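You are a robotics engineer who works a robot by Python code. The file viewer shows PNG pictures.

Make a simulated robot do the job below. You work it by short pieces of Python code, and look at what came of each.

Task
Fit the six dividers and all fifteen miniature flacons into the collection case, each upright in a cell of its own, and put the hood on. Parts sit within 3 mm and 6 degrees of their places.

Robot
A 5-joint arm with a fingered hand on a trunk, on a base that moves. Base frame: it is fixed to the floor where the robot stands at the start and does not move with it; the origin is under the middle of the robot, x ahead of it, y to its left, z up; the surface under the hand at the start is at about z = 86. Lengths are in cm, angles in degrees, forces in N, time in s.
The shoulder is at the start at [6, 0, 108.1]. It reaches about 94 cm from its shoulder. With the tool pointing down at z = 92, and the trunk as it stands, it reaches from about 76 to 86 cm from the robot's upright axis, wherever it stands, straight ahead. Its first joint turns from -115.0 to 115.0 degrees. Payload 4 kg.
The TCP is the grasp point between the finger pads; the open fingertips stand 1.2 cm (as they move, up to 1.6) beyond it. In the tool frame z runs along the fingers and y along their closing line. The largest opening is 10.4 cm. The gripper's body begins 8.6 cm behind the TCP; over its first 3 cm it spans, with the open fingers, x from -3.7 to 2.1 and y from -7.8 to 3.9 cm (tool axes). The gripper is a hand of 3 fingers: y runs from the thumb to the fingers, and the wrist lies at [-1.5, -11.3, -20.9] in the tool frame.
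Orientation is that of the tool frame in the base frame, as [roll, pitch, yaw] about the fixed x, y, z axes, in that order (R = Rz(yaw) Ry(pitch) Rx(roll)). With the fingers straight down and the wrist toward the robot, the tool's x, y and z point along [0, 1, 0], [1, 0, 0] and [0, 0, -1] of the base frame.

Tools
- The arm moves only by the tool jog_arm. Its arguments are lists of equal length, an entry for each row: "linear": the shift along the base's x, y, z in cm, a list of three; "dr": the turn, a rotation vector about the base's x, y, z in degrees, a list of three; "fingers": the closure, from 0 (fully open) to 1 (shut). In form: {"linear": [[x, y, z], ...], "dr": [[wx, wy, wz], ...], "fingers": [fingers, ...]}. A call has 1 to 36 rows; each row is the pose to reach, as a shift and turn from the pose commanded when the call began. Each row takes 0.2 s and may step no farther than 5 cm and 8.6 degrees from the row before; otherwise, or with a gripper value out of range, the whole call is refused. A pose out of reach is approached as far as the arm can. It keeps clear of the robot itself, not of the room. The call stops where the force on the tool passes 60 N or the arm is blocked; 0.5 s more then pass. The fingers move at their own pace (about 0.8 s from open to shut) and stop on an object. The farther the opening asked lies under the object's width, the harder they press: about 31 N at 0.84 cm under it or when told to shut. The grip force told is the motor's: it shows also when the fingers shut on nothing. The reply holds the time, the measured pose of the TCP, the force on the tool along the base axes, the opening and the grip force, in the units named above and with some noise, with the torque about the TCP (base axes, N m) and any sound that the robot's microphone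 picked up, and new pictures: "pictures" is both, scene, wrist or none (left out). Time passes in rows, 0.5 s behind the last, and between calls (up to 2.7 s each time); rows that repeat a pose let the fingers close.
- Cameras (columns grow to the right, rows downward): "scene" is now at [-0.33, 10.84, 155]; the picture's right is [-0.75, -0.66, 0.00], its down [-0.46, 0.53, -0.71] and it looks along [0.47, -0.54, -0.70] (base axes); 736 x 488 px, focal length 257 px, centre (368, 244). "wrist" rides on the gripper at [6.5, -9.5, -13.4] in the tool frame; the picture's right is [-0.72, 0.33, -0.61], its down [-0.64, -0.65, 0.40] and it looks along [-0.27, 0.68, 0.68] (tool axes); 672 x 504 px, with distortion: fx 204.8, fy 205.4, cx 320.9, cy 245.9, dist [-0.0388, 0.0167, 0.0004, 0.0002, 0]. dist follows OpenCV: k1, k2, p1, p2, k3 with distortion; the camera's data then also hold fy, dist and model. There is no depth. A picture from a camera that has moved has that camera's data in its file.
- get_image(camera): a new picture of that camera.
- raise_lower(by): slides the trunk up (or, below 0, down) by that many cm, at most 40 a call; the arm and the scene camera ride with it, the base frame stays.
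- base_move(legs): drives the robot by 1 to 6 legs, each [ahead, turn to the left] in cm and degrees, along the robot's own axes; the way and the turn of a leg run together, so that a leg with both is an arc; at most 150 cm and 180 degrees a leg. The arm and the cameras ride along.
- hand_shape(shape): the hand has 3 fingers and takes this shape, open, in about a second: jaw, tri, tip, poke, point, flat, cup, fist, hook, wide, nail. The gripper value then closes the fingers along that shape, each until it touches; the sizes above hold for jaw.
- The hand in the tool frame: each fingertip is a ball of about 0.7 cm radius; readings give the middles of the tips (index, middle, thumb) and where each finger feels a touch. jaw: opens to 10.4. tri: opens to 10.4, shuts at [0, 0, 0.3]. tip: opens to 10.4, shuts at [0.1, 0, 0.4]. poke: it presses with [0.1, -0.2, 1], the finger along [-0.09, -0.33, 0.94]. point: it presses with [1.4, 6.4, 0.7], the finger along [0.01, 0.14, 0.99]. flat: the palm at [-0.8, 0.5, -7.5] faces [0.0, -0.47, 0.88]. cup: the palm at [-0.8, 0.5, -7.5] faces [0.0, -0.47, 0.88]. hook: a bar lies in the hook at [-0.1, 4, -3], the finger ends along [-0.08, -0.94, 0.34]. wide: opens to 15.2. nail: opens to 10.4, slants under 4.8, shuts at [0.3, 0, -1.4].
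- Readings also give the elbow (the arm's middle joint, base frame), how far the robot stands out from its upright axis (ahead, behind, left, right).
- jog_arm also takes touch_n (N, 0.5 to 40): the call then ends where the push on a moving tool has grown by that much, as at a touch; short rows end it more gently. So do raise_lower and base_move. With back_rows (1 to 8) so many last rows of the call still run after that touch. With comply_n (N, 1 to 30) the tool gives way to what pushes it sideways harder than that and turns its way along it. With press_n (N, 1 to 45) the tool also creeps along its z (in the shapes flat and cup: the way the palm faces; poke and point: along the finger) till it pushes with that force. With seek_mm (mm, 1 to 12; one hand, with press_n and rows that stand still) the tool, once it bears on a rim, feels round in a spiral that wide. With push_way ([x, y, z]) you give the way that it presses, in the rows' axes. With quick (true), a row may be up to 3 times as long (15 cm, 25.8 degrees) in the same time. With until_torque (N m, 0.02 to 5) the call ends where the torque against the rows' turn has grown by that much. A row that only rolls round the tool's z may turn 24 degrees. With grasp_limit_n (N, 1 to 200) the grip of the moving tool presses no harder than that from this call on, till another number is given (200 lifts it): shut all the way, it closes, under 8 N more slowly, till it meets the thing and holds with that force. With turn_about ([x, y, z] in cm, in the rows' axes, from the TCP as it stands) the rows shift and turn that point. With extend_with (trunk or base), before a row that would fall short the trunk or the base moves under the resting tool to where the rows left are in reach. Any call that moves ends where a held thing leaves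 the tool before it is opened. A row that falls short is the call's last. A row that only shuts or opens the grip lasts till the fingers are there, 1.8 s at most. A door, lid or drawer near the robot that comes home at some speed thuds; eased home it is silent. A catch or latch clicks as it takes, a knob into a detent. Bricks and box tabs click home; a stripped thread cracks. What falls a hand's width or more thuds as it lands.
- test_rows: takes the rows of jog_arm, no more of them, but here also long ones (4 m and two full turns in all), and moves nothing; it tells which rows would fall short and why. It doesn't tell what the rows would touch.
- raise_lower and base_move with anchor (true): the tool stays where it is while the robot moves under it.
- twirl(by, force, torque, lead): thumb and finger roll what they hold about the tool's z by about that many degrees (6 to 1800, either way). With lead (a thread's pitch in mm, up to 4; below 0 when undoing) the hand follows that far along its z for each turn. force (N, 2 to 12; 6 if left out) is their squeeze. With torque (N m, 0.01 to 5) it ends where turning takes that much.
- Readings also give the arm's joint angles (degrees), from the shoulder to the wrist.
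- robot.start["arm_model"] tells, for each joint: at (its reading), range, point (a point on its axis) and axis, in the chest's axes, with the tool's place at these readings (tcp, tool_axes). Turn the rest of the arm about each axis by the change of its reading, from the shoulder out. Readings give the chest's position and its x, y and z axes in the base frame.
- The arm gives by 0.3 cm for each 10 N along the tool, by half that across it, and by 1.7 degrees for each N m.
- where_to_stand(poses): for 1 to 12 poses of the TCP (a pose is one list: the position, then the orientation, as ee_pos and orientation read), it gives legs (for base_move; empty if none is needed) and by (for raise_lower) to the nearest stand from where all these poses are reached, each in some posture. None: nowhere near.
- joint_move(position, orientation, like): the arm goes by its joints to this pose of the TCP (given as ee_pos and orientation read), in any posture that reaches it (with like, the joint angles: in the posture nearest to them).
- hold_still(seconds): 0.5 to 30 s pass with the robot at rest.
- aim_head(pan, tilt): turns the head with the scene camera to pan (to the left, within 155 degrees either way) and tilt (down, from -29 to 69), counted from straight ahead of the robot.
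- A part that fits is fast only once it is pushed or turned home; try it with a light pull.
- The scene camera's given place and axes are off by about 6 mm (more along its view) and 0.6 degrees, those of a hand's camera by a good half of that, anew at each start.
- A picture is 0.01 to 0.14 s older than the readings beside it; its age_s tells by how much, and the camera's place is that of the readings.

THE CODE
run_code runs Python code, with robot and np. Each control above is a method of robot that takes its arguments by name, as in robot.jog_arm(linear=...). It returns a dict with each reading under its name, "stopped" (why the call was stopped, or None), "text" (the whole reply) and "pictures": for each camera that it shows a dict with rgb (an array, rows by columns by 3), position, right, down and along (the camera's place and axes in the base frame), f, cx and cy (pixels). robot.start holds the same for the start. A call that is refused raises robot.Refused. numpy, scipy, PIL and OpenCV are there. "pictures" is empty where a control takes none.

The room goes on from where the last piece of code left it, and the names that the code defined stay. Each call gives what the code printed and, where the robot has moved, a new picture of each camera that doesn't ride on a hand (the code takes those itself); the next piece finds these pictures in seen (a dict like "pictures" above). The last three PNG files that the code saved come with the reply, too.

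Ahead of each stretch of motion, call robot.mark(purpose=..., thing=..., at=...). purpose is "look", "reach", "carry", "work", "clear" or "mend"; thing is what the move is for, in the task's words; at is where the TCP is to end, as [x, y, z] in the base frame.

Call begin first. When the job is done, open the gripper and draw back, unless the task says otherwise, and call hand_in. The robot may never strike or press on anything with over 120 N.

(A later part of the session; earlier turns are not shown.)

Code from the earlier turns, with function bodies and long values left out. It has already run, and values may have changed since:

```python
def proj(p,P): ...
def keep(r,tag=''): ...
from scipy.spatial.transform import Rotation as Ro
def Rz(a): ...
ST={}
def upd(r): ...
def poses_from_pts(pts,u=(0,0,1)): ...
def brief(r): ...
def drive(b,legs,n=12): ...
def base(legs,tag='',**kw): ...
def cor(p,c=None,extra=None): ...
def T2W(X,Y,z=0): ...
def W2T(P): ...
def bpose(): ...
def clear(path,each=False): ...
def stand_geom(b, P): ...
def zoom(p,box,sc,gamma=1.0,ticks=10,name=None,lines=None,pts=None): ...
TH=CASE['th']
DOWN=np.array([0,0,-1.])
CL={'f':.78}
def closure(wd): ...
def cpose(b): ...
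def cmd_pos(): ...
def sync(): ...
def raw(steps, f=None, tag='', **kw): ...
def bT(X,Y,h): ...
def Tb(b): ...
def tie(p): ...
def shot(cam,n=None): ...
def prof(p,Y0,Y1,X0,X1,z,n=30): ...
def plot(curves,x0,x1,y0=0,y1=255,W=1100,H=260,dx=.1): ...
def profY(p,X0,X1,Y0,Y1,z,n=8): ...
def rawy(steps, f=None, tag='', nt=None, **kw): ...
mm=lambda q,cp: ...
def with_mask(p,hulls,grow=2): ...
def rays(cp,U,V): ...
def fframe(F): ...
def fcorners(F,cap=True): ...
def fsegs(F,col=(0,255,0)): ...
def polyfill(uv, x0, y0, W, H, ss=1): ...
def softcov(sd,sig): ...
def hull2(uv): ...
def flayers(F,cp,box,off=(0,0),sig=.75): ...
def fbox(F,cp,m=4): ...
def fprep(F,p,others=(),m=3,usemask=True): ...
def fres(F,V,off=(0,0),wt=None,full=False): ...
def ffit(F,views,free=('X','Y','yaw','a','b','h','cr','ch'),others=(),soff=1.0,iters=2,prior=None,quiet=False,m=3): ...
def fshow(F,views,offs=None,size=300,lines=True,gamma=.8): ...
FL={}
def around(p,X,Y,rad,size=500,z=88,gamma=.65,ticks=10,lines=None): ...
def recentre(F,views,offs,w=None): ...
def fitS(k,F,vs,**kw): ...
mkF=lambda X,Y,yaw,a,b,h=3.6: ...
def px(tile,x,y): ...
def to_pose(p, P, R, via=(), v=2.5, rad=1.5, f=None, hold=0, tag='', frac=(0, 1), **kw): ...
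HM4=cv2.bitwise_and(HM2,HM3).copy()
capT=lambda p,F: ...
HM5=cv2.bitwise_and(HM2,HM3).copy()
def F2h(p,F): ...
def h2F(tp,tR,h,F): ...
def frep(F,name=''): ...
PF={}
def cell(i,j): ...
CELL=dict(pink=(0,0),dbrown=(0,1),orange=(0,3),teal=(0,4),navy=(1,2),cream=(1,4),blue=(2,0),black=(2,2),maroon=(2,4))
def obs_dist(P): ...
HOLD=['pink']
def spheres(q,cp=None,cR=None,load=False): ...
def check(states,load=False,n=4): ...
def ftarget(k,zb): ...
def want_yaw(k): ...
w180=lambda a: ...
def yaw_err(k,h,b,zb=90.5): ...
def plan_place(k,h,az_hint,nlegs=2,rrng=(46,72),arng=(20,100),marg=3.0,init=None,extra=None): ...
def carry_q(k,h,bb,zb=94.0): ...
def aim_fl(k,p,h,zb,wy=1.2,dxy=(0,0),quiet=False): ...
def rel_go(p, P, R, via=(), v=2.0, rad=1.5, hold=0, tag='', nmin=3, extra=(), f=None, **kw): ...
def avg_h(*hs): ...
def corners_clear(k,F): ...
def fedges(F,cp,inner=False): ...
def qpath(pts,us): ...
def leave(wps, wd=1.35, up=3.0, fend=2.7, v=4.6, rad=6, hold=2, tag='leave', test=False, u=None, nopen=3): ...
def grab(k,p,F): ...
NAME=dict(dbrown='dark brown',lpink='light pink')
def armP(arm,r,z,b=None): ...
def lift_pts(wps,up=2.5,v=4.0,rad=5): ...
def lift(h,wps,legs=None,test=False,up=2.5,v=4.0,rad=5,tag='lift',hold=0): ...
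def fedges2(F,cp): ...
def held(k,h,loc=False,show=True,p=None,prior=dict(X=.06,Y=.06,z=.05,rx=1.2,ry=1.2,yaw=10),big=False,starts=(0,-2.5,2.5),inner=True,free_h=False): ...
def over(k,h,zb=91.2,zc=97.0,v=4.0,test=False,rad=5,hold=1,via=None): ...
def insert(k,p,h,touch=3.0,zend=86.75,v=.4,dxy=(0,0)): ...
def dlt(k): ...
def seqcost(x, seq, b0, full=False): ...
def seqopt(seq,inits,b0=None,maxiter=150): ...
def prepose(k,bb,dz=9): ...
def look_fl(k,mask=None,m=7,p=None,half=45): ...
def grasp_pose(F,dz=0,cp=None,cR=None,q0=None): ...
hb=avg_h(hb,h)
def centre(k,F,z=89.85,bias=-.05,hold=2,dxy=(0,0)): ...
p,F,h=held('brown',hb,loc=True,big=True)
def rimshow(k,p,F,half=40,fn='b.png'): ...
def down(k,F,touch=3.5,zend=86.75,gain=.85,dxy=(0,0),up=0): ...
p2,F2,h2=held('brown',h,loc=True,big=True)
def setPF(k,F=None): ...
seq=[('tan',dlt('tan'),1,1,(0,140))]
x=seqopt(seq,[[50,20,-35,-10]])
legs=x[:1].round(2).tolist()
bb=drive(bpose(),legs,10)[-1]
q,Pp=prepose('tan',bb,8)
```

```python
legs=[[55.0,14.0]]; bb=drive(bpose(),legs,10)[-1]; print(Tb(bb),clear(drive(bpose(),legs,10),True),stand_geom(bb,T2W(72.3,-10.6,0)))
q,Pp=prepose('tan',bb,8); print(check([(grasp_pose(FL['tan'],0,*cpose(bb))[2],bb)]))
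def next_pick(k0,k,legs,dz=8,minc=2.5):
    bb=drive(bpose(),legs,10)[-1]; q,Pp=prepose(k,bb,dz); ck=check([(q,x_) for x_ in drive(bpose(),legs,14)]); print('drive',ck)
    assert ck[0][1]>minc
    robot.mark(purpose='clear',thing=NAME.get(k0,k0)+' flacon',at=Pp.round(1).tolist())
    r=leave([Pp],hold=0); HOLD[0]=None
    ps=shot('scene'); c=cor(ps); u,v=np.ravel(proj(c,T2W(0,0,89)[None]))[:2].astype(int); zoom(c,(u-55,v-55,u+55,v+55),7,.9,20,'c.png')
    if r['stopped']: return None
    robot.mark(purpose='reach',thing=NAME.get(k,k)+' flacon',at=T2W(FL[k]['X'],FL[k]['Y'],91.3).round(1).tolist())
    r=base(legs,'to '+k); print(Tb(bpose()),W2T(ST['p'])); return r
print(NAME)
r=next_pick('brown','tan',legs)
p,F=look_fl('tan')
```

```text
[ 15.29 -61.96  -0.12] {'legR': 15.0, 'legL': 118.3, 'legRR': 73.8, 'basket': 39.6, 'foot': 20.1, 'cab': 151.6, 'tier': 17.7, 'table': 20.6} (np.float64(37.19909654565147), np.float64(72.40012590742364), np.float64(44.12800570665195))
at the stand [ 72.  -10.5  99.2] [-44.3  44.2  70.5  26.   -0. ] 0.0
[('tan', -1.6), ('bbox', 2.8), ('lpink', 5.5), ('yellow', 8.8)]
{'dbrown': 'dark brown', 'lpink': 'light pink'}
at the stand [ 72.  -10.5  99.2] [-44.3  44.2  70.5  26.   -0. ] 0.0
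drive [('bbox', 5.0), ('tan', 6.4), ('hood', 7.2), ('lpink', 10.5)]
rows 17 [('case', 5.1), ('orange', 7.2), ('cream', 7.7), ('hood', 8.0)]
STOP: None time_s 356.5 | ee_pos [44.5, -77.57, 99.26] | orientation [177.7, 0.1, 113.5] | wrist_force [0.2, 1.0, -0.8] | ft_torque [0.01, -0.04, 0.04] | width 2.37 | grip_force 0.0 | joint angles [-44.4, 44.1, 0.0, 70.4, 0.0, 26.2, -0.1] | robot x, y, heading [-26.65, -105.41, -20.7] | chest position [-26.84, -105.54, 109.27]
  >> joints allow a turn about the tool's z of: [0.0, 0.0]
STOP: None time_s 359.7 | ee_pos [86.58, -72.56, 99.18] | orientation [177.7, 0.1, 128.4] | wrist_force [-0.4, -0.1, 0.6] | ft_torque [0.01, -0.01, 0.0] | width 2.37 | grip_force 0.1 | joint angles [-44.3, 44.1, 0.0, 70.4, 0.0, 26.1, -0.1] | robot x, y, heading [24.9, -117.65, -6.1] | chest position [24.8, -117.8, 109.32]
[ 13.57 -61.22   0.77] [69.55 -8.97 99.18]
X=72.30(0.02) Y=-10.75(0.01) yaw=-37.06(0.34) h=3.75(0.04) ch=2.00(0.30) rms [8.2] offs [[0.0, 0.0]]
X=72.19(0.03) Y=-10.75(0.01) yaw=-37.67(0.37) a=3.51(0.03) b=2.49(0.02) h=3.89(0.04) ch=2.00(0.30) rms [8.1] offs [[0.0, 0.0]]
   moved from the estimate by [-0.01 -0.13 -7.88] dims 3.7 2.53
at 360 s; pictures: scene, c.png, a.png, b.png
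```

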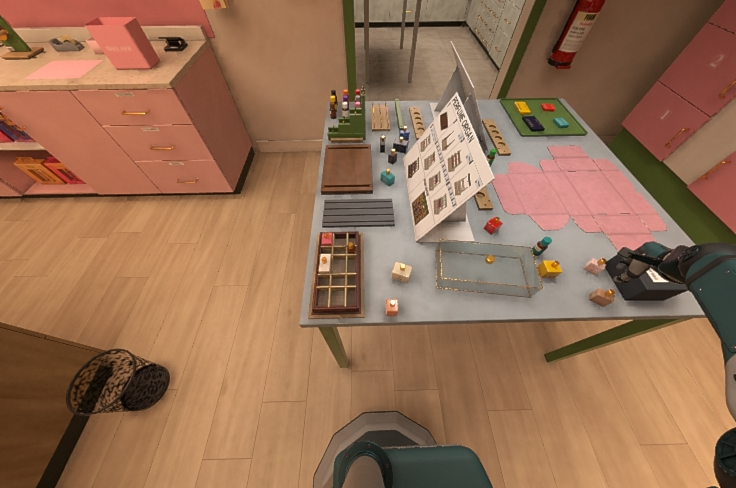

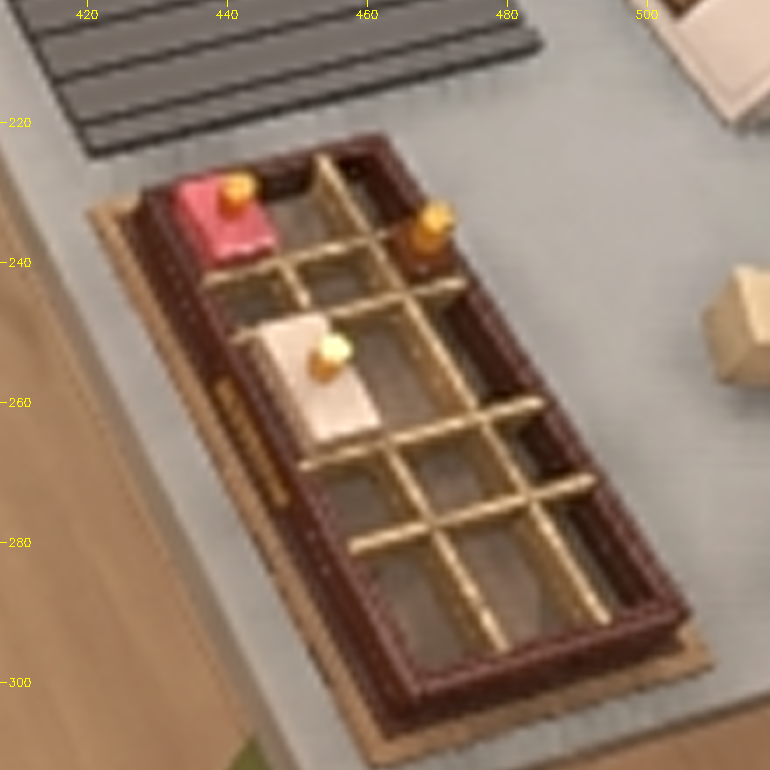

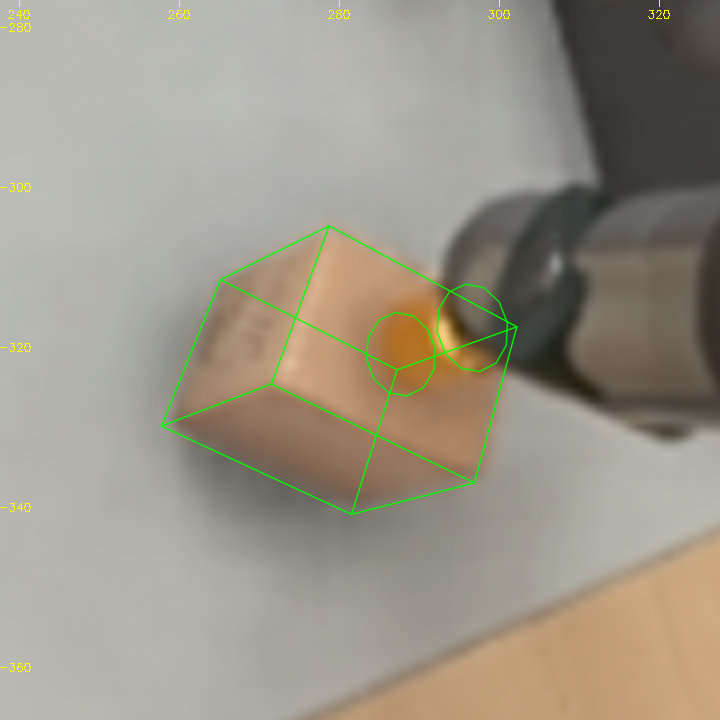

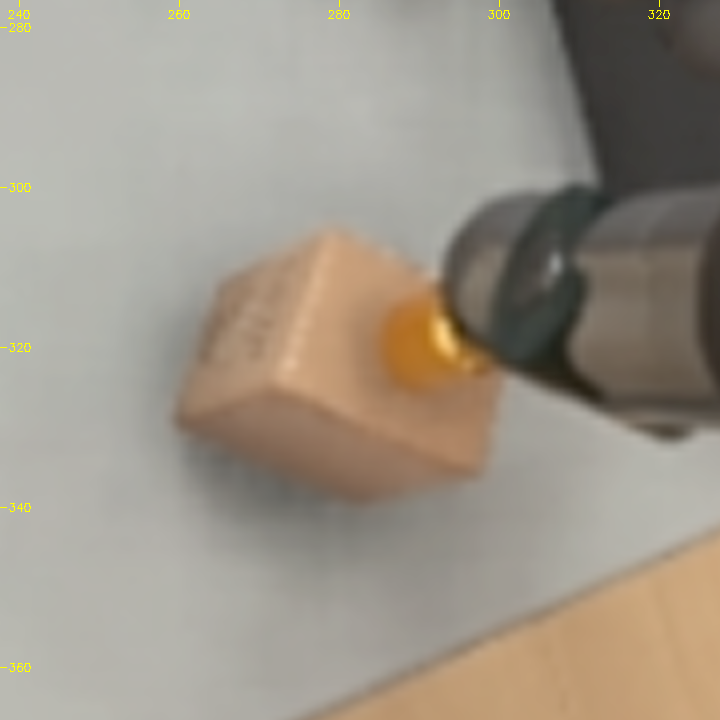

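```python
F=dict(F,h=3.92,X=72.24,Y=-10.75,yaw=-37.4)
ht=grab('tan',p,F)
```

```text
STOP: None time_s 362.1 | ee_pos [88.76, -74.44, 91.56] | orientation [177.8, -0.1, 126.0] | wrist_force [0.3, -0.2, -0.1] | ft_torque [-0.02, 0.0, 0.0] | width 2.37 | grip_force 0.0 | joint angles [-42.0, 51.1, 0.0, 70.9, 0.0, 18.9, 0.0] | robot x, y, heading [24.88, -117.65, -6.1] | chest position [24.84, -117.82, 109.32]
  >> joints allow a turn about the tool's z of: [0.0, 0.0]
X=72.57(0.01) Y=-10.77(0.01) yaw=-36.95(0.36) rms [7.1] offs [[0.0, 0.0]]
cap top in tool [-0.52  0.19 -0.43]
STOP: None time_s 363.8 | ee_pos [88.76, -74.42, 91.53] | orientation [177.8, -0.1, 126.0] | wrist_force [-0.4, -0.3, -0.3] | ft_torque [0.01, 0.03, -0.02] | width 0.32 | grip_force 6.3 | joint angles [-42.1, 51.2, 0.0, 70.8, 0.0, 18.9, 0.1] | robot x, y, heading [24.88, -117.65, -6.1] | chest position [24.84, -117.81, 109.32]
  >> mean force: [-0.05, -0.05, -0.11]
  >> touch: [[0.16, 0.25, 0.29], [-0.88, 0.72, 0.39], [-0.25, -0.39, 0.27]]
  >> joints allow a turn about the tool's z of: [0.0, 0.0]
[[0.6, 0.36, 0.29], [-1.24, 1.2, 0.44], [0.18, -0.92, 0.25]]
X=72.68(0.01) Y=-10.88(0.01) yaw=-35.47(0.25) rms [8.5] offs [[0.0, 0.0]]
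cap top in tool [-0.69  0.18 -0.46]
at 364 s; pictures: scene, a.png
```

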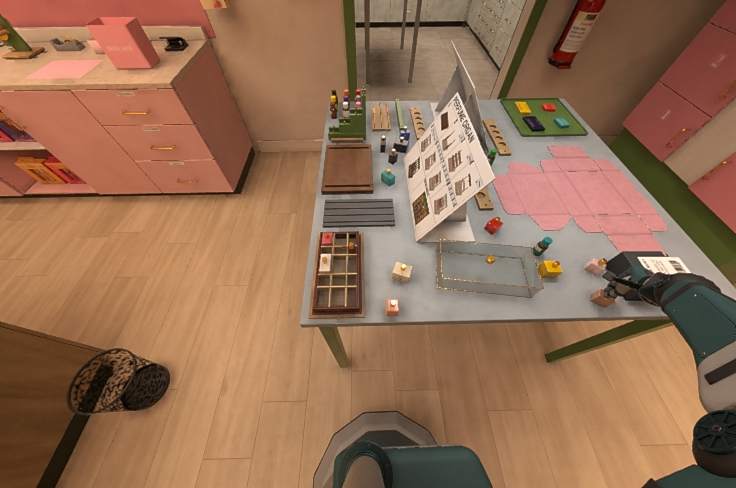

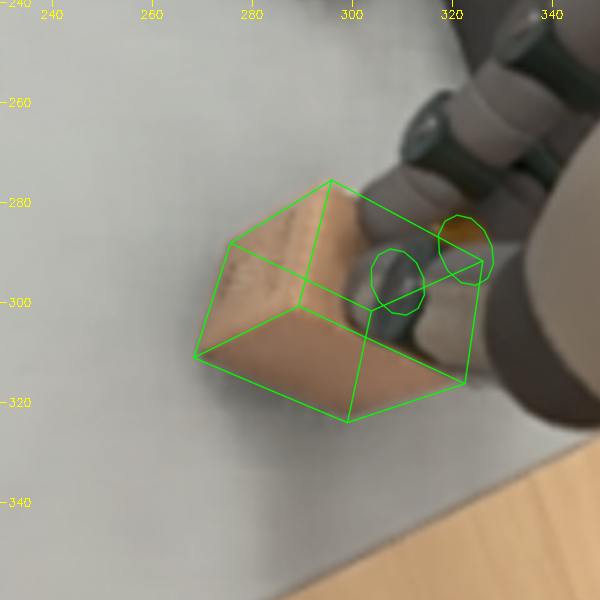

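```python
CAPT=np.array([-.17,.1,0])
robot.mark(purpose='mend',thing='tan flacon',at=ST['p'].round(1).tolist())
def shiftT(d): return Rz(-TH)@(ST['R']@np.array([d[0],d[1],0]))*[1,1,0]
d=shiftT([-.69+.17,.18-.1]); print(d)
f=closure(2.4)
sync(); pc=ST['pc']; u=ST['R'].T@DOWN
pts=[pc+Rz(TH)@d*t+[0,0,-.1*t] for t in (0,0,0,.5,1,1,1)]; po=poses_from_pts([pc]+pts,u); R0=po[0][1]
r=robot.jog_arm(linear=[(p_-pc).round(3).tolist() for p_,R in po[1:]],dr=[np.degrees(Ro.from_matrix(R@R0.T).as_rotvec()).round(3).tolist() for p_,R in po[1:]],fingers=[f]*7); upd(r); CL['f']=f; brief(r); HOLD[0]=None
p2=shot('wrist'); p2['extra']=np.zeros(6); p2['mask']=HM4
G=ffit(dict(FL['tan'],X=72.68,Y=-10.88,yaw=-35.5),[p2],free=('X','Y','yaw'),soff=0,iters=2,m=4); print(capT(p2,G),r['fingertips'])
G2=ffit(G,[p2],free=('X','Y','yaw','h','ch'),soff=0,iters=2,m=3); print(capT(p2,G2))
zoom(cor(p2),(250,250,350,350),8,.8,20,'a.png',lines=fsegs(G))
```

```text
[ 0.41 -0.33  0.  ]
STOP: None time_s 366.1 | ee_pos [89.08, -74.81, 91.19] | orientation [177.9, 0.0, 125.5] | wrist_force [0.4, 0.0, 0.0] | ft_torque [-0.02, 0.03, -0.02] | width 2.5 | grip_force 0.2 | joint angles [-41.6, 51.2, 0.0, 71.0, 0.0, 18.7, 0.1] | robot x, y, heading [24.88, -117.65, -6.1] | chest position [24.84, -117.82, 109.32]
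  >> mean force: [0.1, -0.23, -0.15]
  >> joints allow a turn about the tool's z of: [0.0, 0.0]
X=72.65(0.01) Y=-11.14(0.01) yaw=-36.18(0.33) rms [7.2] offs [[0.0, 0.0]]
[-0.36  0.09 -0.55] [[0.58, 1.86, 0.3], [-1.14, 1.86, 0.4], [0.06, -1.85, 0.34]]
X=72.69(0.02) Y=-11.10(0.01) yaw=-35.56(0.36) h=3.78(0.03) ch=2.00(0.60) rms [6.7] offs [[0.0, 0.0]]
[-0.36  0.14 -0.41]
at 366 s; pictures: scene, a.png
```

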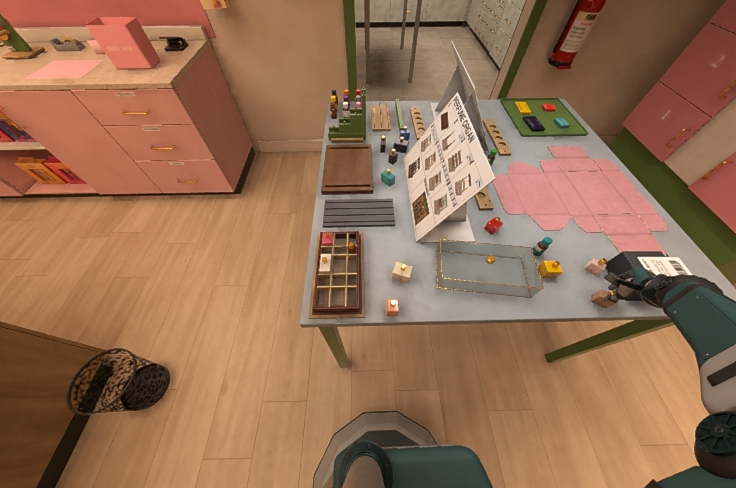

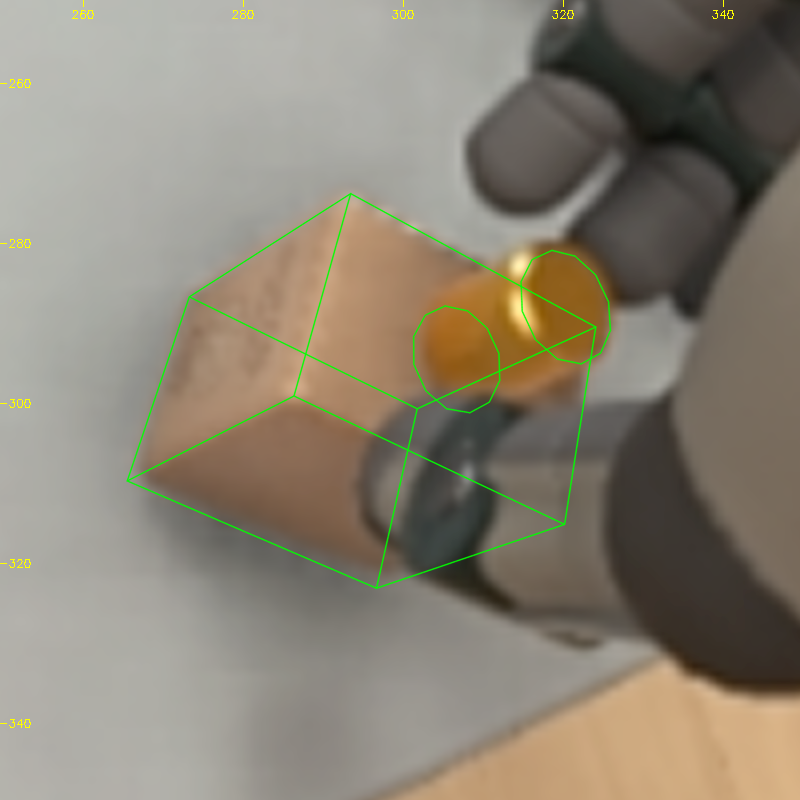

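```python
def close_on(k,G,ct,oth=()):
    d=shiftT([ct[0]-CAPT[0],ct[1]-CAPT[1]]); sync(); pc=ST['pc']; u=ST['R'].T@DOWN
    if np.linalg.norm(d)<.08: d=d*0
    pts=[pc+Rz(TH)@d]*3; po=poses_from_pts([pc]+pts,u); R0=po[0][1]; f0=CL['f']
    ff=[f0,1.0,1.0] if np.any(d) else [1.0]*2; po=po[1:1+len(ff)]
    r=robot.jog_arm(linear=[(p_-pc).round(3).tolist() for p_,R in po],dr=[np.degrees(Ro.from_matrix(R@R0.T).as_rotvec()).round(3).tolist() for p_,R in po],fingers=ff,grasp_limit_n=8); upd(r); keep(r,'grip '+k); CL['f']=1.0; brief(r); print(r['fingertips']); HOLD[0]=k
    p3=shot('wrist'); p3['extra']=np.zeros(6); p3['mask']=HM5
    G=ffit(G,[p3],free=('X','Y','yaw'),soff=0,iters=2,m=3,others=oth); print('cap top in tool',capT(p3,G))
    zoom(cor(p3),(230,240,350,360),5,.8,20,'a.png',lines=fsegs(G)); grab.p=p3
    return F2h(p3,dict(G,z=86))
def grab(k,p,F):
    FL[k]=F; P,R,q,e=grasp_pose(F,0,q0=ST['q']); robot.mark(purpose='reach',thing=NAME.get(k,k)+' flacon',at=P.round(1).tolist())
    dz=p['tp'][2]-P[2]; off=np.linalg.norm((P-p['tp'])[:2])
    r=rel_go(p,P,R,via=[P+[0,0,min(dz-.2,max(2.2,dz*.5))]],v=1.7,rad=1.5,hold=2,tag='down '+k)
    p2=shot('wrist'); p2['extra']=np.zeros(6); p2['mask']=HM4; oth=[G for j,G in FL.items() if j!=k and j not in PF]
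    G=ffit(F,[p2],free=('X','Y','yaw'),soff=0,iters=2,m=4,others=oth); ct=capT(p2,G); print('cap top in tool',ct); grab.G=G; grab.p2=p2
    zoom(cor(p2),(240,240,350,350),6,.8,20,'b.png',lines=fsegs(G))
    if abs(ct[0]-CAPT[0])>.55 or abs(ct[1]-CAPT[1])>.55 or ffit.rms[0]>22 or r['stopped']:
        print('NOT CLOSED'); return None
    return close_on(k,G,ct,oth)
FL['tan']=dict(G,h=3.88)
robot.mark(purpose='reach',thing='tan flacon',at=ST['p'].round(1).tolist())
ht=close_on('tan',FL['tan'],[-.38,.15])
```

```text
STOP: None time_s 367.8 | ee_pos [89.41, -74.85, 91.35] | orientation [177.9, 0.1, 125.5] | wrist_force [-0.3, -0.1, -0.2] | ft_torque [-0.01, -0.02, 0.03] | width 0.83 | grip_force 6.8 | joint angles [-41.5, 51.4, 0.0, 70.7, 0.0, 18.8, 0.0] | robot x, y, heading [24.88, -117.65, -6.1] | chest position [24.84, -117.81, 109.32]
  >> mean force: [-0.2, 0.29, 0.03]
  >> touch: [[0.44, 0.79, 0.3], [-0.68, 0.3, 0.36], [0.02, -0.49, 0.38]]
  >> joints allow a turn about the tool's z of: [0.0, 0.0]
[[0.58, 1.14, 0.33], [-1.1, 0.6, 0.28], [0.0, -1.12, 0.23]]
X=72.61(0.01) Y=-10.99(0.01) yaw=-35.96(0.26) rms [7.7] offs [[0.0, 0.0]]
cap top in tool [-0.05  0.13 -0.55]
at 368 s; pictures: scene, a.png
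```

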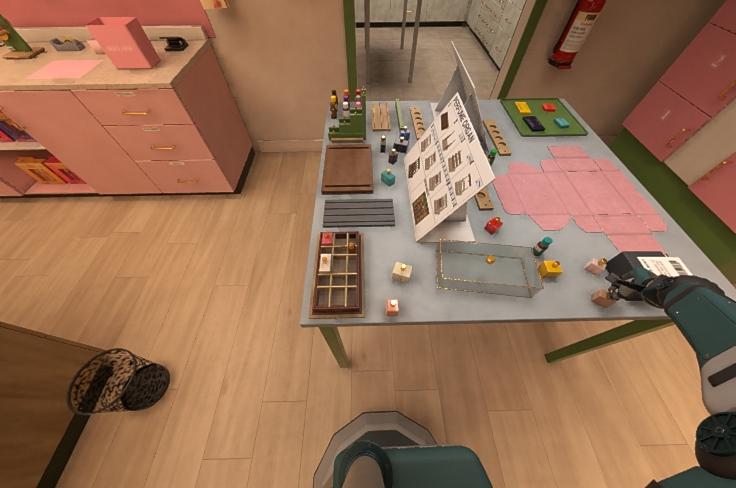

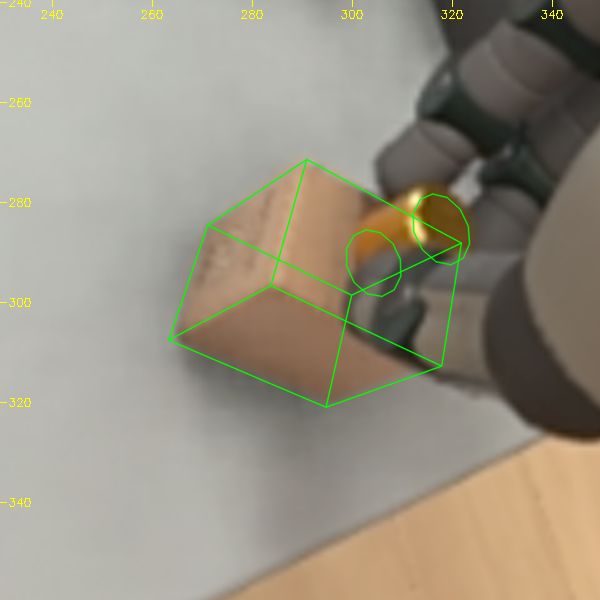

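```python
robot.mark(purpose='carry',thing='tan flacon',at=(ftarget('tan',86.9)+[0,0,5.3]).round(1).tolist())
legs,bb=plan_place('tan',ht,78,1,rrng=(46,70))
def rlift(h,arm,r_,legs,z=102.5,up=4.5,minc=.8):
    pts,t=lift_pts([armP(arm,r_,z)],up); lift(h,[armP(arm,r_,z)],legs,up=up,test=True)
rlift(ht,48,68,legs)
```

```text
legs [[-31.82, -0.05]] end [-18.2 -61.7   0.8] az 78.1 r 68.4 arm 77.3 yaw err 0.00 ik 0.00 {}
  arm as it is: [('hood', -1.7), ('yellow', 3.0), ('knob', 5.0), ('bbox', 5.4)] ends at [ 40.8 -11.4  91.4]
rows 9 [('bbox', 2.6), ('lpink', 4.6), ('hood', 5.1), ('yellow', 6.5)] end [ 63.2  -9.  102.5] [-48.   34.5  81.5  24.8  -0.2]
  drive [('hood', 3.9), ('knob', 4.0), ('yellow', 6.5), ('tealb', 10.4)] ends [ 31.5  -9.5 102.5]
at 368 s; pictures: none, as the robot has not moved
```

```python
r=lift(ht,[armP(48,68,102.8)],legs,up=4.5,hold=2)
p,F,h=held('tan',ht,prior=dict(X=.1,Y=.1,z=.05,rx=1.5,ry=1.5,yaw=10),starts=(0,-4,4,8),free_h=True); print(r['fingertips'])
legs,bb=plan_place('tan',h,78,1,rrng=(46,70))
```

```text
rows 9 [('bbox', 2.6), ('lpink', 4.6), ('hood', 5.3), ('yellow', 6.8)] end [ 63.2  -9.  102.8] [-48.   34.4  81.2  25.1  -0.2]
  drive [('knob', 4.2), ('hood', 4.2), ('yellow', 6.8), ('tealb', 10.5)] ends [ 31.5  -9.5 102.8]
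STOP: None time_s 370.1 | ee_pos [80.21, -71.89, 102.73] | orientation [177.6, -0.2, 131.8] | wrist_force [0.3, -1.1, -1.0] | ft_torque [-0.02, 0.0, 0.03] | width 0.49 | grip_force 7.9 | joint angles [-48.0, 34.4, 0.0, 81.2, 0.0, 25.0, 0.3] | robot x, y, heading [24.88, -117.65, -6.1] | chest position [24.84, -117.81, 109.32]
  >> mean force: [0.09, 0.18, -1.03]
  >> touch: [[0.31, 0.83, 0.44], [-0.54, 0.37, 0.46], [0.0, -0.48, 0.23]]
  >> joints allow a turn about the tool's z of: [0.0, 0.0]
tan 79/93 cap 63.36 -8.89 bottom [63.47 -8.99 97.31] yaw -26.2 tilt X -1.3 Y 1.2
   in hand: cap [ 0.08  0.11 -0.57] axis [-1.88 -2.35] yaw 164.7 h 3.89 [np.float64(-26.2), np.float64(-26.2), np.float64(-26.2), np.float64(-26.2)]
[[0.58, 1.14, 0.33], [-1.16, 0.52, 0.41], [-0.03, -1.1, 0.34]]
legs [[-32.82, -0.06]] end [-19.2 -61.7   0.8] az 77.3 r 68.6 arm 76.5 yaw err 0.00 ik 0.00 {}
  arm as it is: [('knob', 4.1), ('hood', 4.3), ('yellow', 6.9), ('tealb', 10.5)] ends at [ 30.5  -9.4 102.8]
at 370 s; pictures: scene, a.png
```

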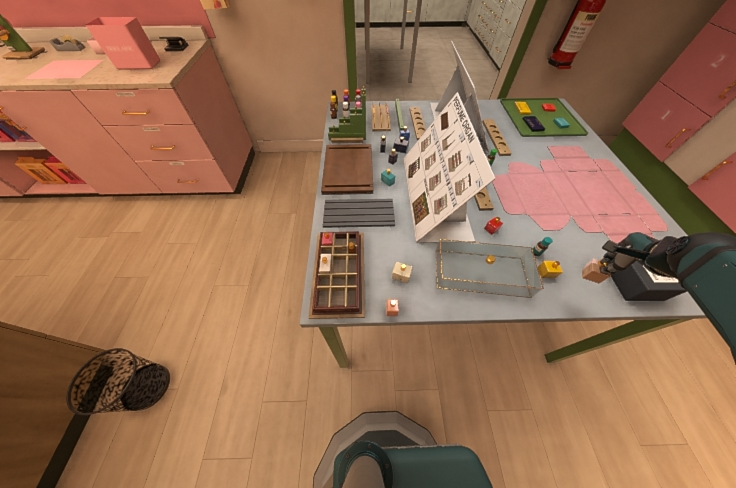

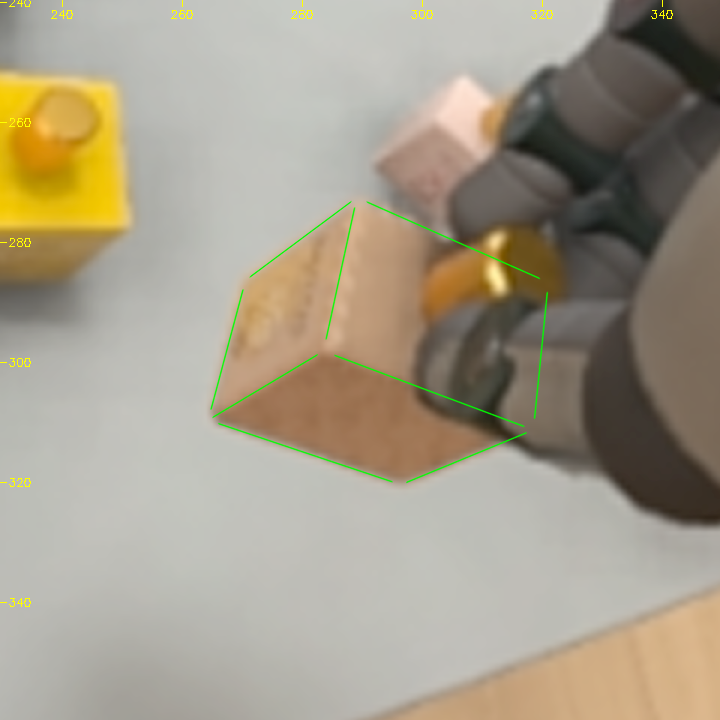

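```python
FL['tan']['h']=3.89; ht=h
r=base(legs,'to case tan'); print(Tb(bpose()))
p,F,h=held('tan',ht,starts=(0,-3,3)); er=yaw_err('tan',h,bpose()); print(er)
if abs(er[0])<3.5:
    ht=h; r=over('tan',ht,zb=90.3,hold=3)
    p,F,h=held('tan',ht,loc=True,big=True); corners_clear('tan',F); print('cmd',W2T(cmd_pos()),'meas',W2T(ST['p']),'pic',W2T(p['tp'])); rimshow('tan',p,F,35)
```

```text
STOP: None time_s 372.1 | ee_pos [48.53, -68.77, 102.98] | orientation [177.5, -0.1, 131.3] | wrist_force [-0.5, -0.1, -0.3] | ft_torque [-0.04, 0.01, -0.01] | width 0.47 | grip_force 7.7 | joint angles [-48.0, 34.4, 0.0, 81.2, 0.0, 24.9, 0.3] | robot x, y, heading [-7.31, -114.31, -6.9] | chest position [-7.46, -114.37, 109.23]
  >> touch: [[0.32, 0.67, 0.43], [-0.61, 0.3, 0.35], [-0.01, -0.58, 0.31]]
[-18.87 -61.64   0.33]
tan 76/95 cap 31.45 -9.75 bottom [31.53 -9.82 97.46] yaw -26.3 tilt X -0.9 Y 0.8
   in hand: cap [ 0.04  0.12 -0.57] axis [-1.25 -2.43] yaw 164.5 h 3.89 [np.float64(-26.3), np.float64(-26.3), np.float64(-26.3)]
(np.float64(1.4203719843921192), array([-77.12,  39.84,  84.09,  16.62,   1.97]), np.float64(3.3708672193526943e-14))
rows 16 [('hood', 4.4), ('cream', 5.5), ('orange', 8.5), ('knob', 9.8)]
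STOP: None time_s 376.0 | ee_pos [19.78, -50.06, 95.36] | orientation [177.5, -1.3, 159.0] | wrist_force [-0.5, -0.9, -0.7] | ft_torque [0.03, 0.0, 0.01] | width 0.54 | grip_force 7.7 | joint angles [-77.1, 39.9, 0.0, 84.5, 0.0, 16.1, 2.0] | robot x, y, heading [-7.35, -114.31, -6.9] | chest position [-7.29, -114.33, 109.13]
  >> mean force: [0.16, -0.09, -0.86]
  >> touch: [[0.4, 0.73, 0.33], [-0.54, 0.29, 0.31], [0.04, -0.63, 0.34]]
  >> joints allow a turn about the tool's z of: [0.0, 0.0]
loc: shift [-0.1   0.1  -0.09] rot [-0.04 -0.1  -0.11] score 243 [(68, 0.15), (59, 0.12), (0, 0), (197, 0.22)]
tan 67/95 cap 0.37 5.61 bottom [ 0.43  5.7  90.11] yaw -1.8 tilt X -0.7 Y -1.0
   in hand: cap [ 0.11  0.07 -0.56] axis [-1.54 -1.29] yaw 167.6 h 3.89 [np.float64(-1.8), np.float64(-1.8), np.float64(-1.7)]
   room -X 0.16 +X 0.09 -Y 0.20 +Y 0.01
cmd [ 0.4   5.5  95.63] meas [ 0.55  5.45 95.36] pic [ 0.51  5.45 95.51]
at 376 s; pictures: scene, a.png, b.png
```

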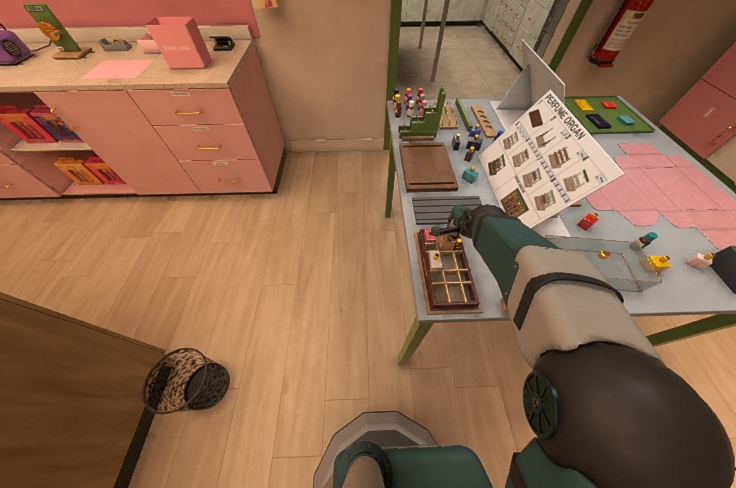

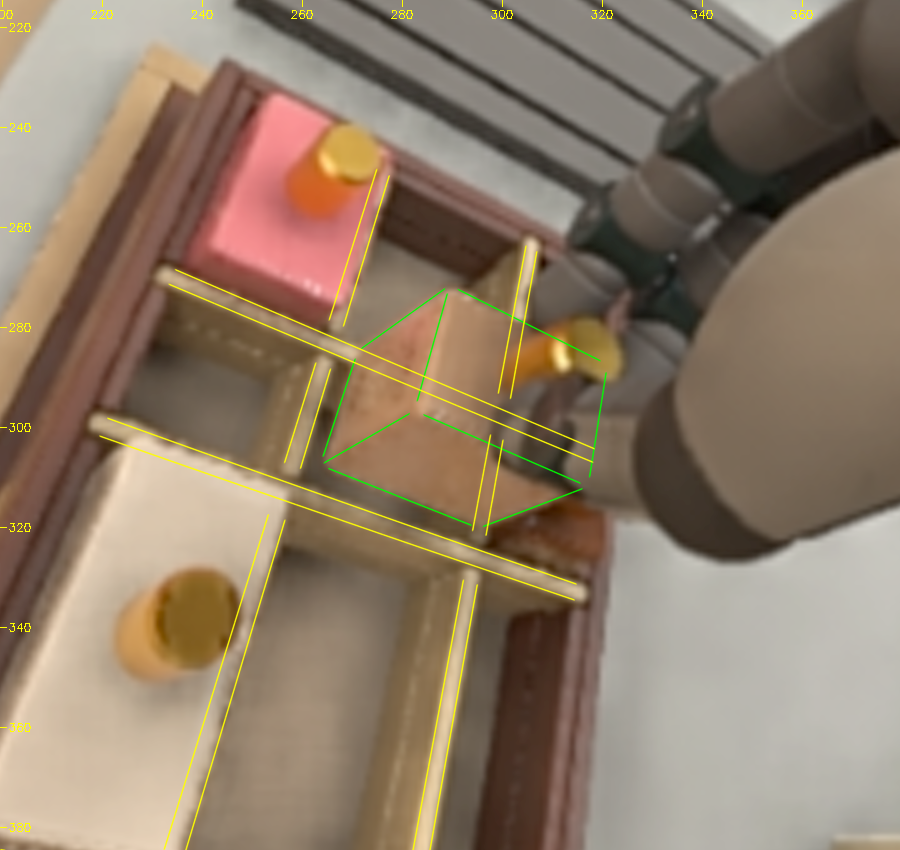

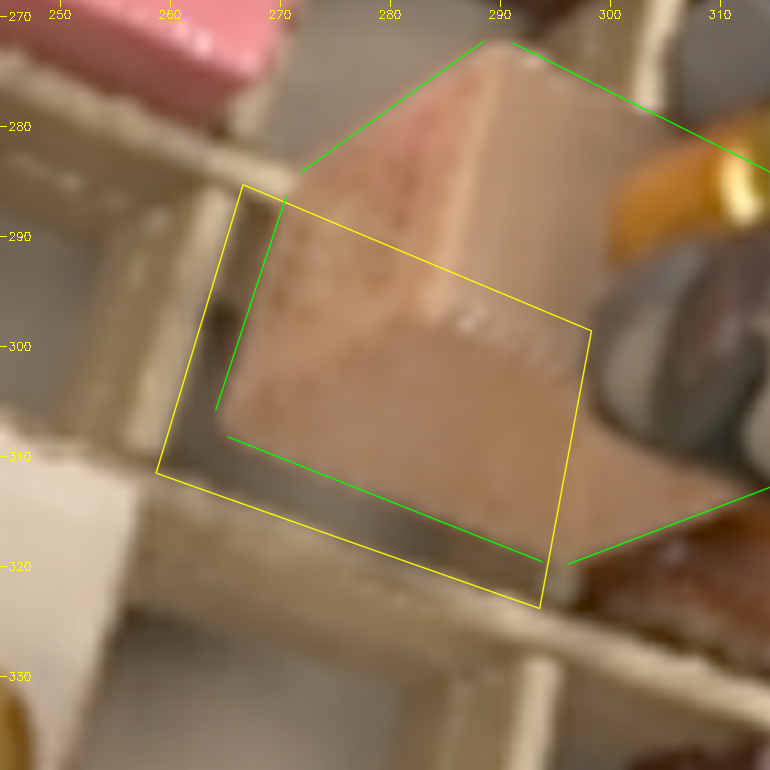

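```python
r=down('tan',F,gain=1.0,dxy=(0,-.03))
p2,F2,h2=held('tan',h,loc=True,big=True); corners_clear('tan',F2); rimshow('tan',p2,F2,35)
```

```text
STOP: None time_s 378.2 | ee_pos [20.06, -50.19, 92.3] | orientation [177.5, -1.1, 159.0] | wrist_force [-0.2, 0.0, -0.7] | ft_torque [-0.04, -0.01, -0.02] | width 0.52 | grip_force 7.8 | joint angles [-77.0, 42.8, 0.0, 85.3, 0.0, 12.4, 2.0] | robot x, y, heading [-7.35, -114.31, -6.9] | chest position [-7.3, -114.31, 109.14]
  >> touch: [[0.35, 0.74, 0.39], [-0.62, 0.35, 0.23], [0.08, -0.59, 0.35]]
  >> joints allow a turn about the tool's z of: [0.0, 0.0]
   shift -0.03 -0.11 went -3.06 of -3.36
loc: shift [-0.17  0.19 -0.1 ] rot [-0.07 -0.11 -0.08] score 202 [(59, 0.15), (58, 0.13), (0, 0), (187, 0.27)]
tan 43/73 cap 0.46 5.58 bottom [ 0.41  5.61 86.92] yaw -2.0 tilt X 0.6 Y -0.4
   in hand: cap [ 0.05  0.06 -0.56] axis [-0.4  -2.21] yaw 167.8 h 3.89 [np.float64(-2.0), np.float64(-1.9), np.float64(-2.0)]
   room -X 0.13 +X 0.11 -Y 0.10 +Y 0.09
at 378 s; pictures: scene, a.png, b.png
```

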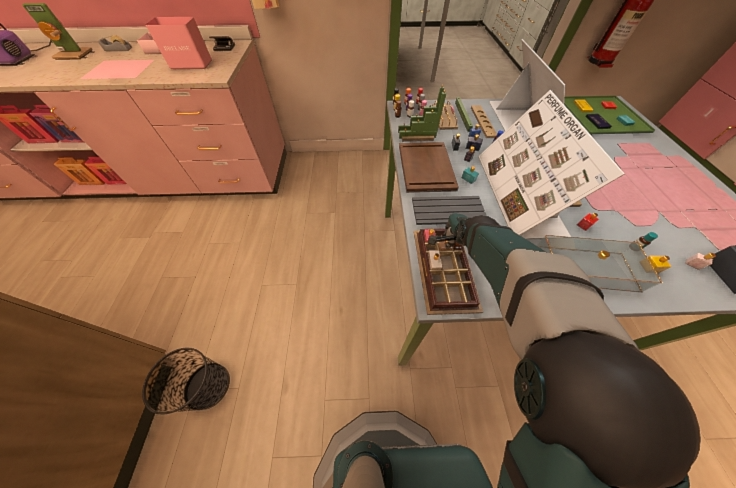

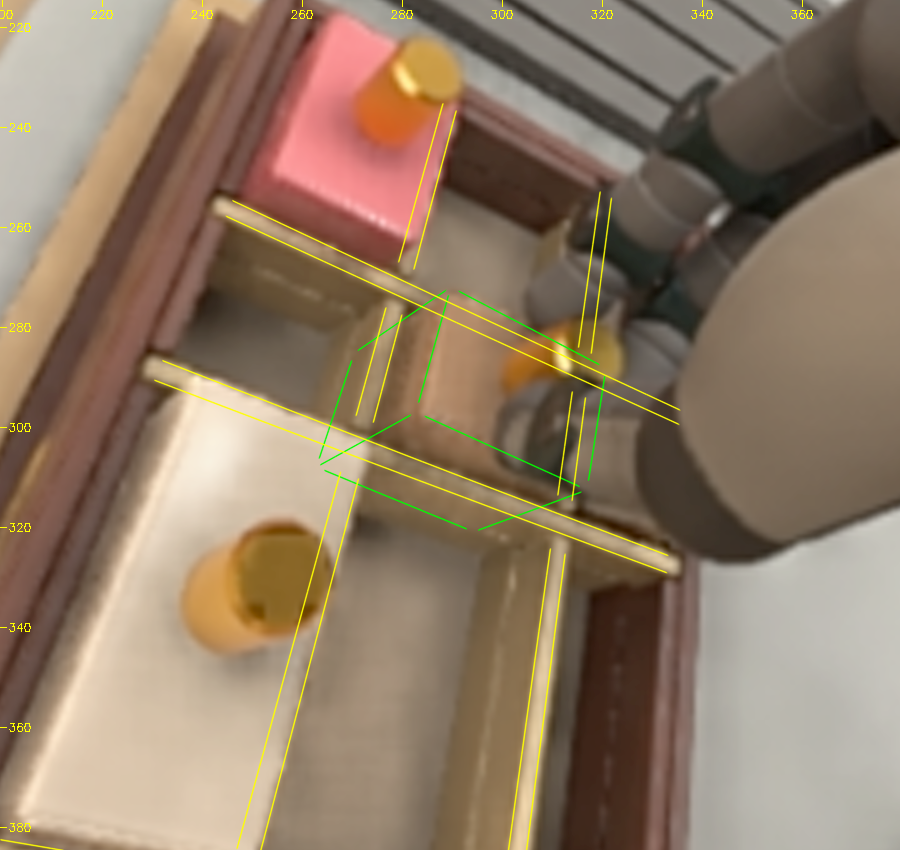

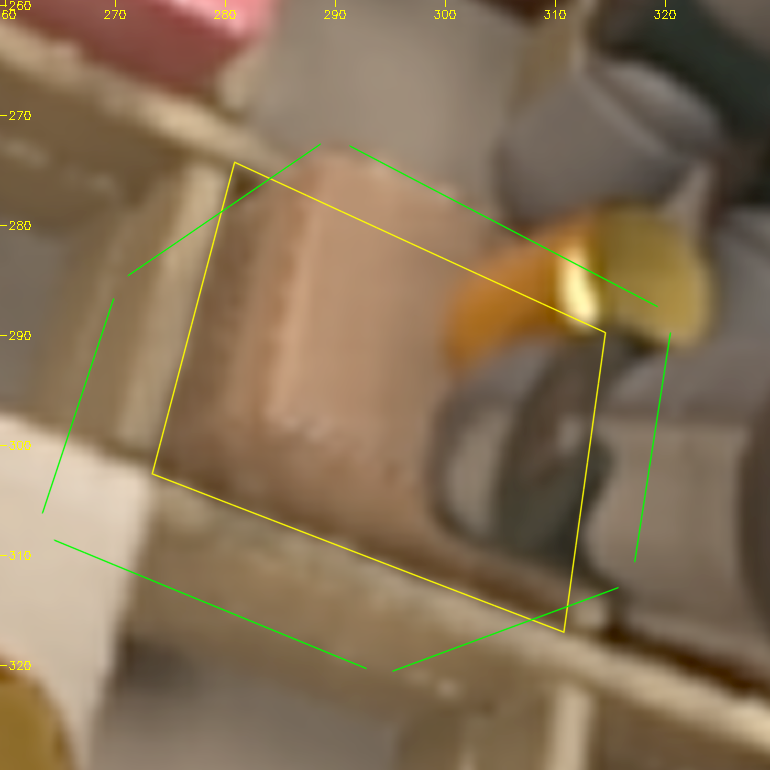

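```python
setPF('tan',F2)
seq=[('yellow',dlt('yellow')%180,1,1,(0,140)),('red',dlt('red'),0,1,(72,140))]
x=seqopt(seq,[[25,30,50,-10,-80,-20],[30,45,50,-30,-80,-20]],maxiter=80)
legs=x[:1].round(2).tolist(); bb=drive(bpose(),legs,10)[-1]
q,Pp=prepose('yellow',bb,8); print(W2T(Pp))
print(check([(q,x_) for x_ in drive(bpose(),legs,14)])); print(check([(grasp_pose(FL['yellow'],0,*cpose(bb))[2],bb)]))
```

```text
cost 13.126504541220418
yellow pick az 46 r 77 arm 35 [[22.6, 11.2]] [  4. -59.  12.]
yellow place az 136 r 73 arm 108 [[48.4, 16.9]] [ 49. -43.  28.]
red pick az 93 r 55 arm 64 [] [ 49. -43.  28.]
red place az 57 r 64 arm 66 [[-91.5, -37.2]] [-40. -58.  -9.]
at the stand [61.7 -1.5 99.2] [-34.7  54.   52.4  34.3  -0. ] 0.0
[ 49.38 -16.16  99.16]
[('hood', 5.1), ('yellow', 6.4), ('tealb', 7.1), ('knob', 12.5)]
[('yellow', -1.6), ('hood', 1.5), ('tealb', 2.3), ('lpink', 8.8)]
at 378 s; pictures: none, as the robot has not moved
```

```python
seq=[('yellow',dlt('yellow')%180,1,2,(0,140))]
x=seqopt(seq,[[23,40,20,-60,30,45]],maxiter=80)
seq=[('yellow',dlt('yellow')%180,2,1,(0,140))]
x2=seqopt(seq,[[12,50,12,-60,45,40]],maxiter=80)
```

```text
cost 2.7072175022707077
yellow pick az 42 r 75 arm 10 [[21.4, 31.2]] [  2. -56.  32.]
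yellow place az 134 r 72 arm 100 [[41.7, -35.6], [5.5, 37.8]] [ 47. -45.  34.]
cost 3.7393526049614727
yellow pick az 42 r 75 arm 59 [[23.3, 55.9], [0.1, -73.5]] [  1. -51. -17.]
yellow place az 134 r 72 arm 101 [[47.6, 50.5]] [ 47. -45.  33.]
at 378 s; pictures: none, as the robot has not moved
```

```python
legs=[[23.0,38.0]]; bb=drive(bpose(),legs,10)[-1]; print(Tb(bb),stand_geom(bb,T2W(61.9,-1.55,0)),{j:v for j,v in clear(drive(bpose(),legs,10),True).items() if v<15})
q,Pp=prepose('yellow',bb,8); print(W2T(Pp),check([(grasp_pose(FL['yellow'],0,*cpose(bb))[2],bb)]))
leave([Pp],test=True)
```

```text
[  2.59 -54.08  38.33] (np.float64(33.80314082731275), np.float64(73.24221818133752), np.float64(2.2856969770543856)) {'legR': 8.5, 'table': 12.8}
at the stand [61.7 -1.5 99.2] [-2.4 45.7 67.6 27.5 -0. ] 0.0
[ 60.24 -56.51  99.18] [('yellow', -1.6), ('hood', 1.4), ('tealb', 2.4), ('lpink', 8.7)]
rows 30 [('case', 5.3), ('orange', 6.5), ('cream', 9.4), ('hood', 10.0)]
at 378 s; pictures: scene
```

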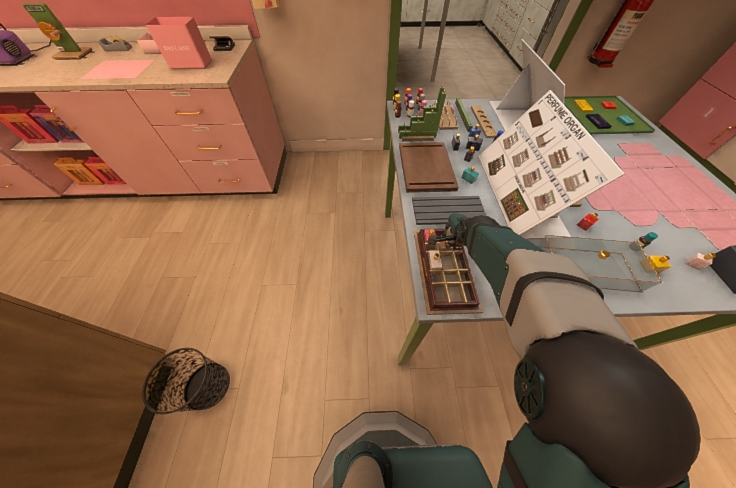

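```python
r=next_pick('tan','yellow',legs)
p,F=look_fl('yellow')
```

```text
at the stand [61.7 -1.5 99.2] [-2.4 45.7 67.6 27.5 -0. ] 0.0
drive [('yellow', 6.4), ('hood', 6.5), ('tealb', 7.1), ('bbox', 11.3)]
rows 28 [('case', 5.3), ('orange', 6.5), ('cream', 9.4), ('hood', 10.0)]
STOP: None time_s 384.8 | ee_pos [71.87, -118.77, 99.14] | orientation [177.8, -0.2, 85.5] | wrist_force [-0.5, 0.2, 0.6] | ft_torque [0.0, 0.0, 0.01] | width 2.47 | grip_force 0.1 | joint angles [-2.4, 46.1, 0.0, 67.0, 0.0, 27.7, 0.4] | robot x, y, heading [-7.35, -114.31, -6.9] | chest position [-7.29, -114.35, 109.13]
  >> joints allow a turn about the tool's z of: [0.0, 0.0]
STOP: None time_s 387.4 | ee_pos [80.41, -64.54, 99.1] | orientation [177.7, -0.3, 123.5] | wrist_force [0.6, 0.5, 0.0] | ft_torque [0.02, 0.04, -0.03] | width 2.47 | grip_force 0.1 | joint angles [-2.4, 46.2, 0.0, 66.9, 0.0, 27.7, 0.3] | robot x, y, heading [14.78, -109.41, 31.2] | chest position [15.11, -109.68, 109.22]
[  2.98 -54.3   38.06] [62.47 -1.74 99.1 ]
X=61.98(0.01) Y=-1.74(0.00) yaw=-2.90(0.13) h=3.63(0.02) ch=2.26(0.02) rms [12.7] offs [[0.0, 0.0]]
X=62.07(0.01) Y=-1.73(0.00) yaw=-2.87(0.13) a=4.13(0.01) b=3.76(0.01) h=3.45(0.03) ch=2.30(0.02) rms [12.6] offs [[0.0, 0.0]]
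   moved from the estimate by [ 0.09 -0.18 -0.26] dims 4.04 3.7
at 387 s; pictures: scene, c.png, a.png, b.png
```

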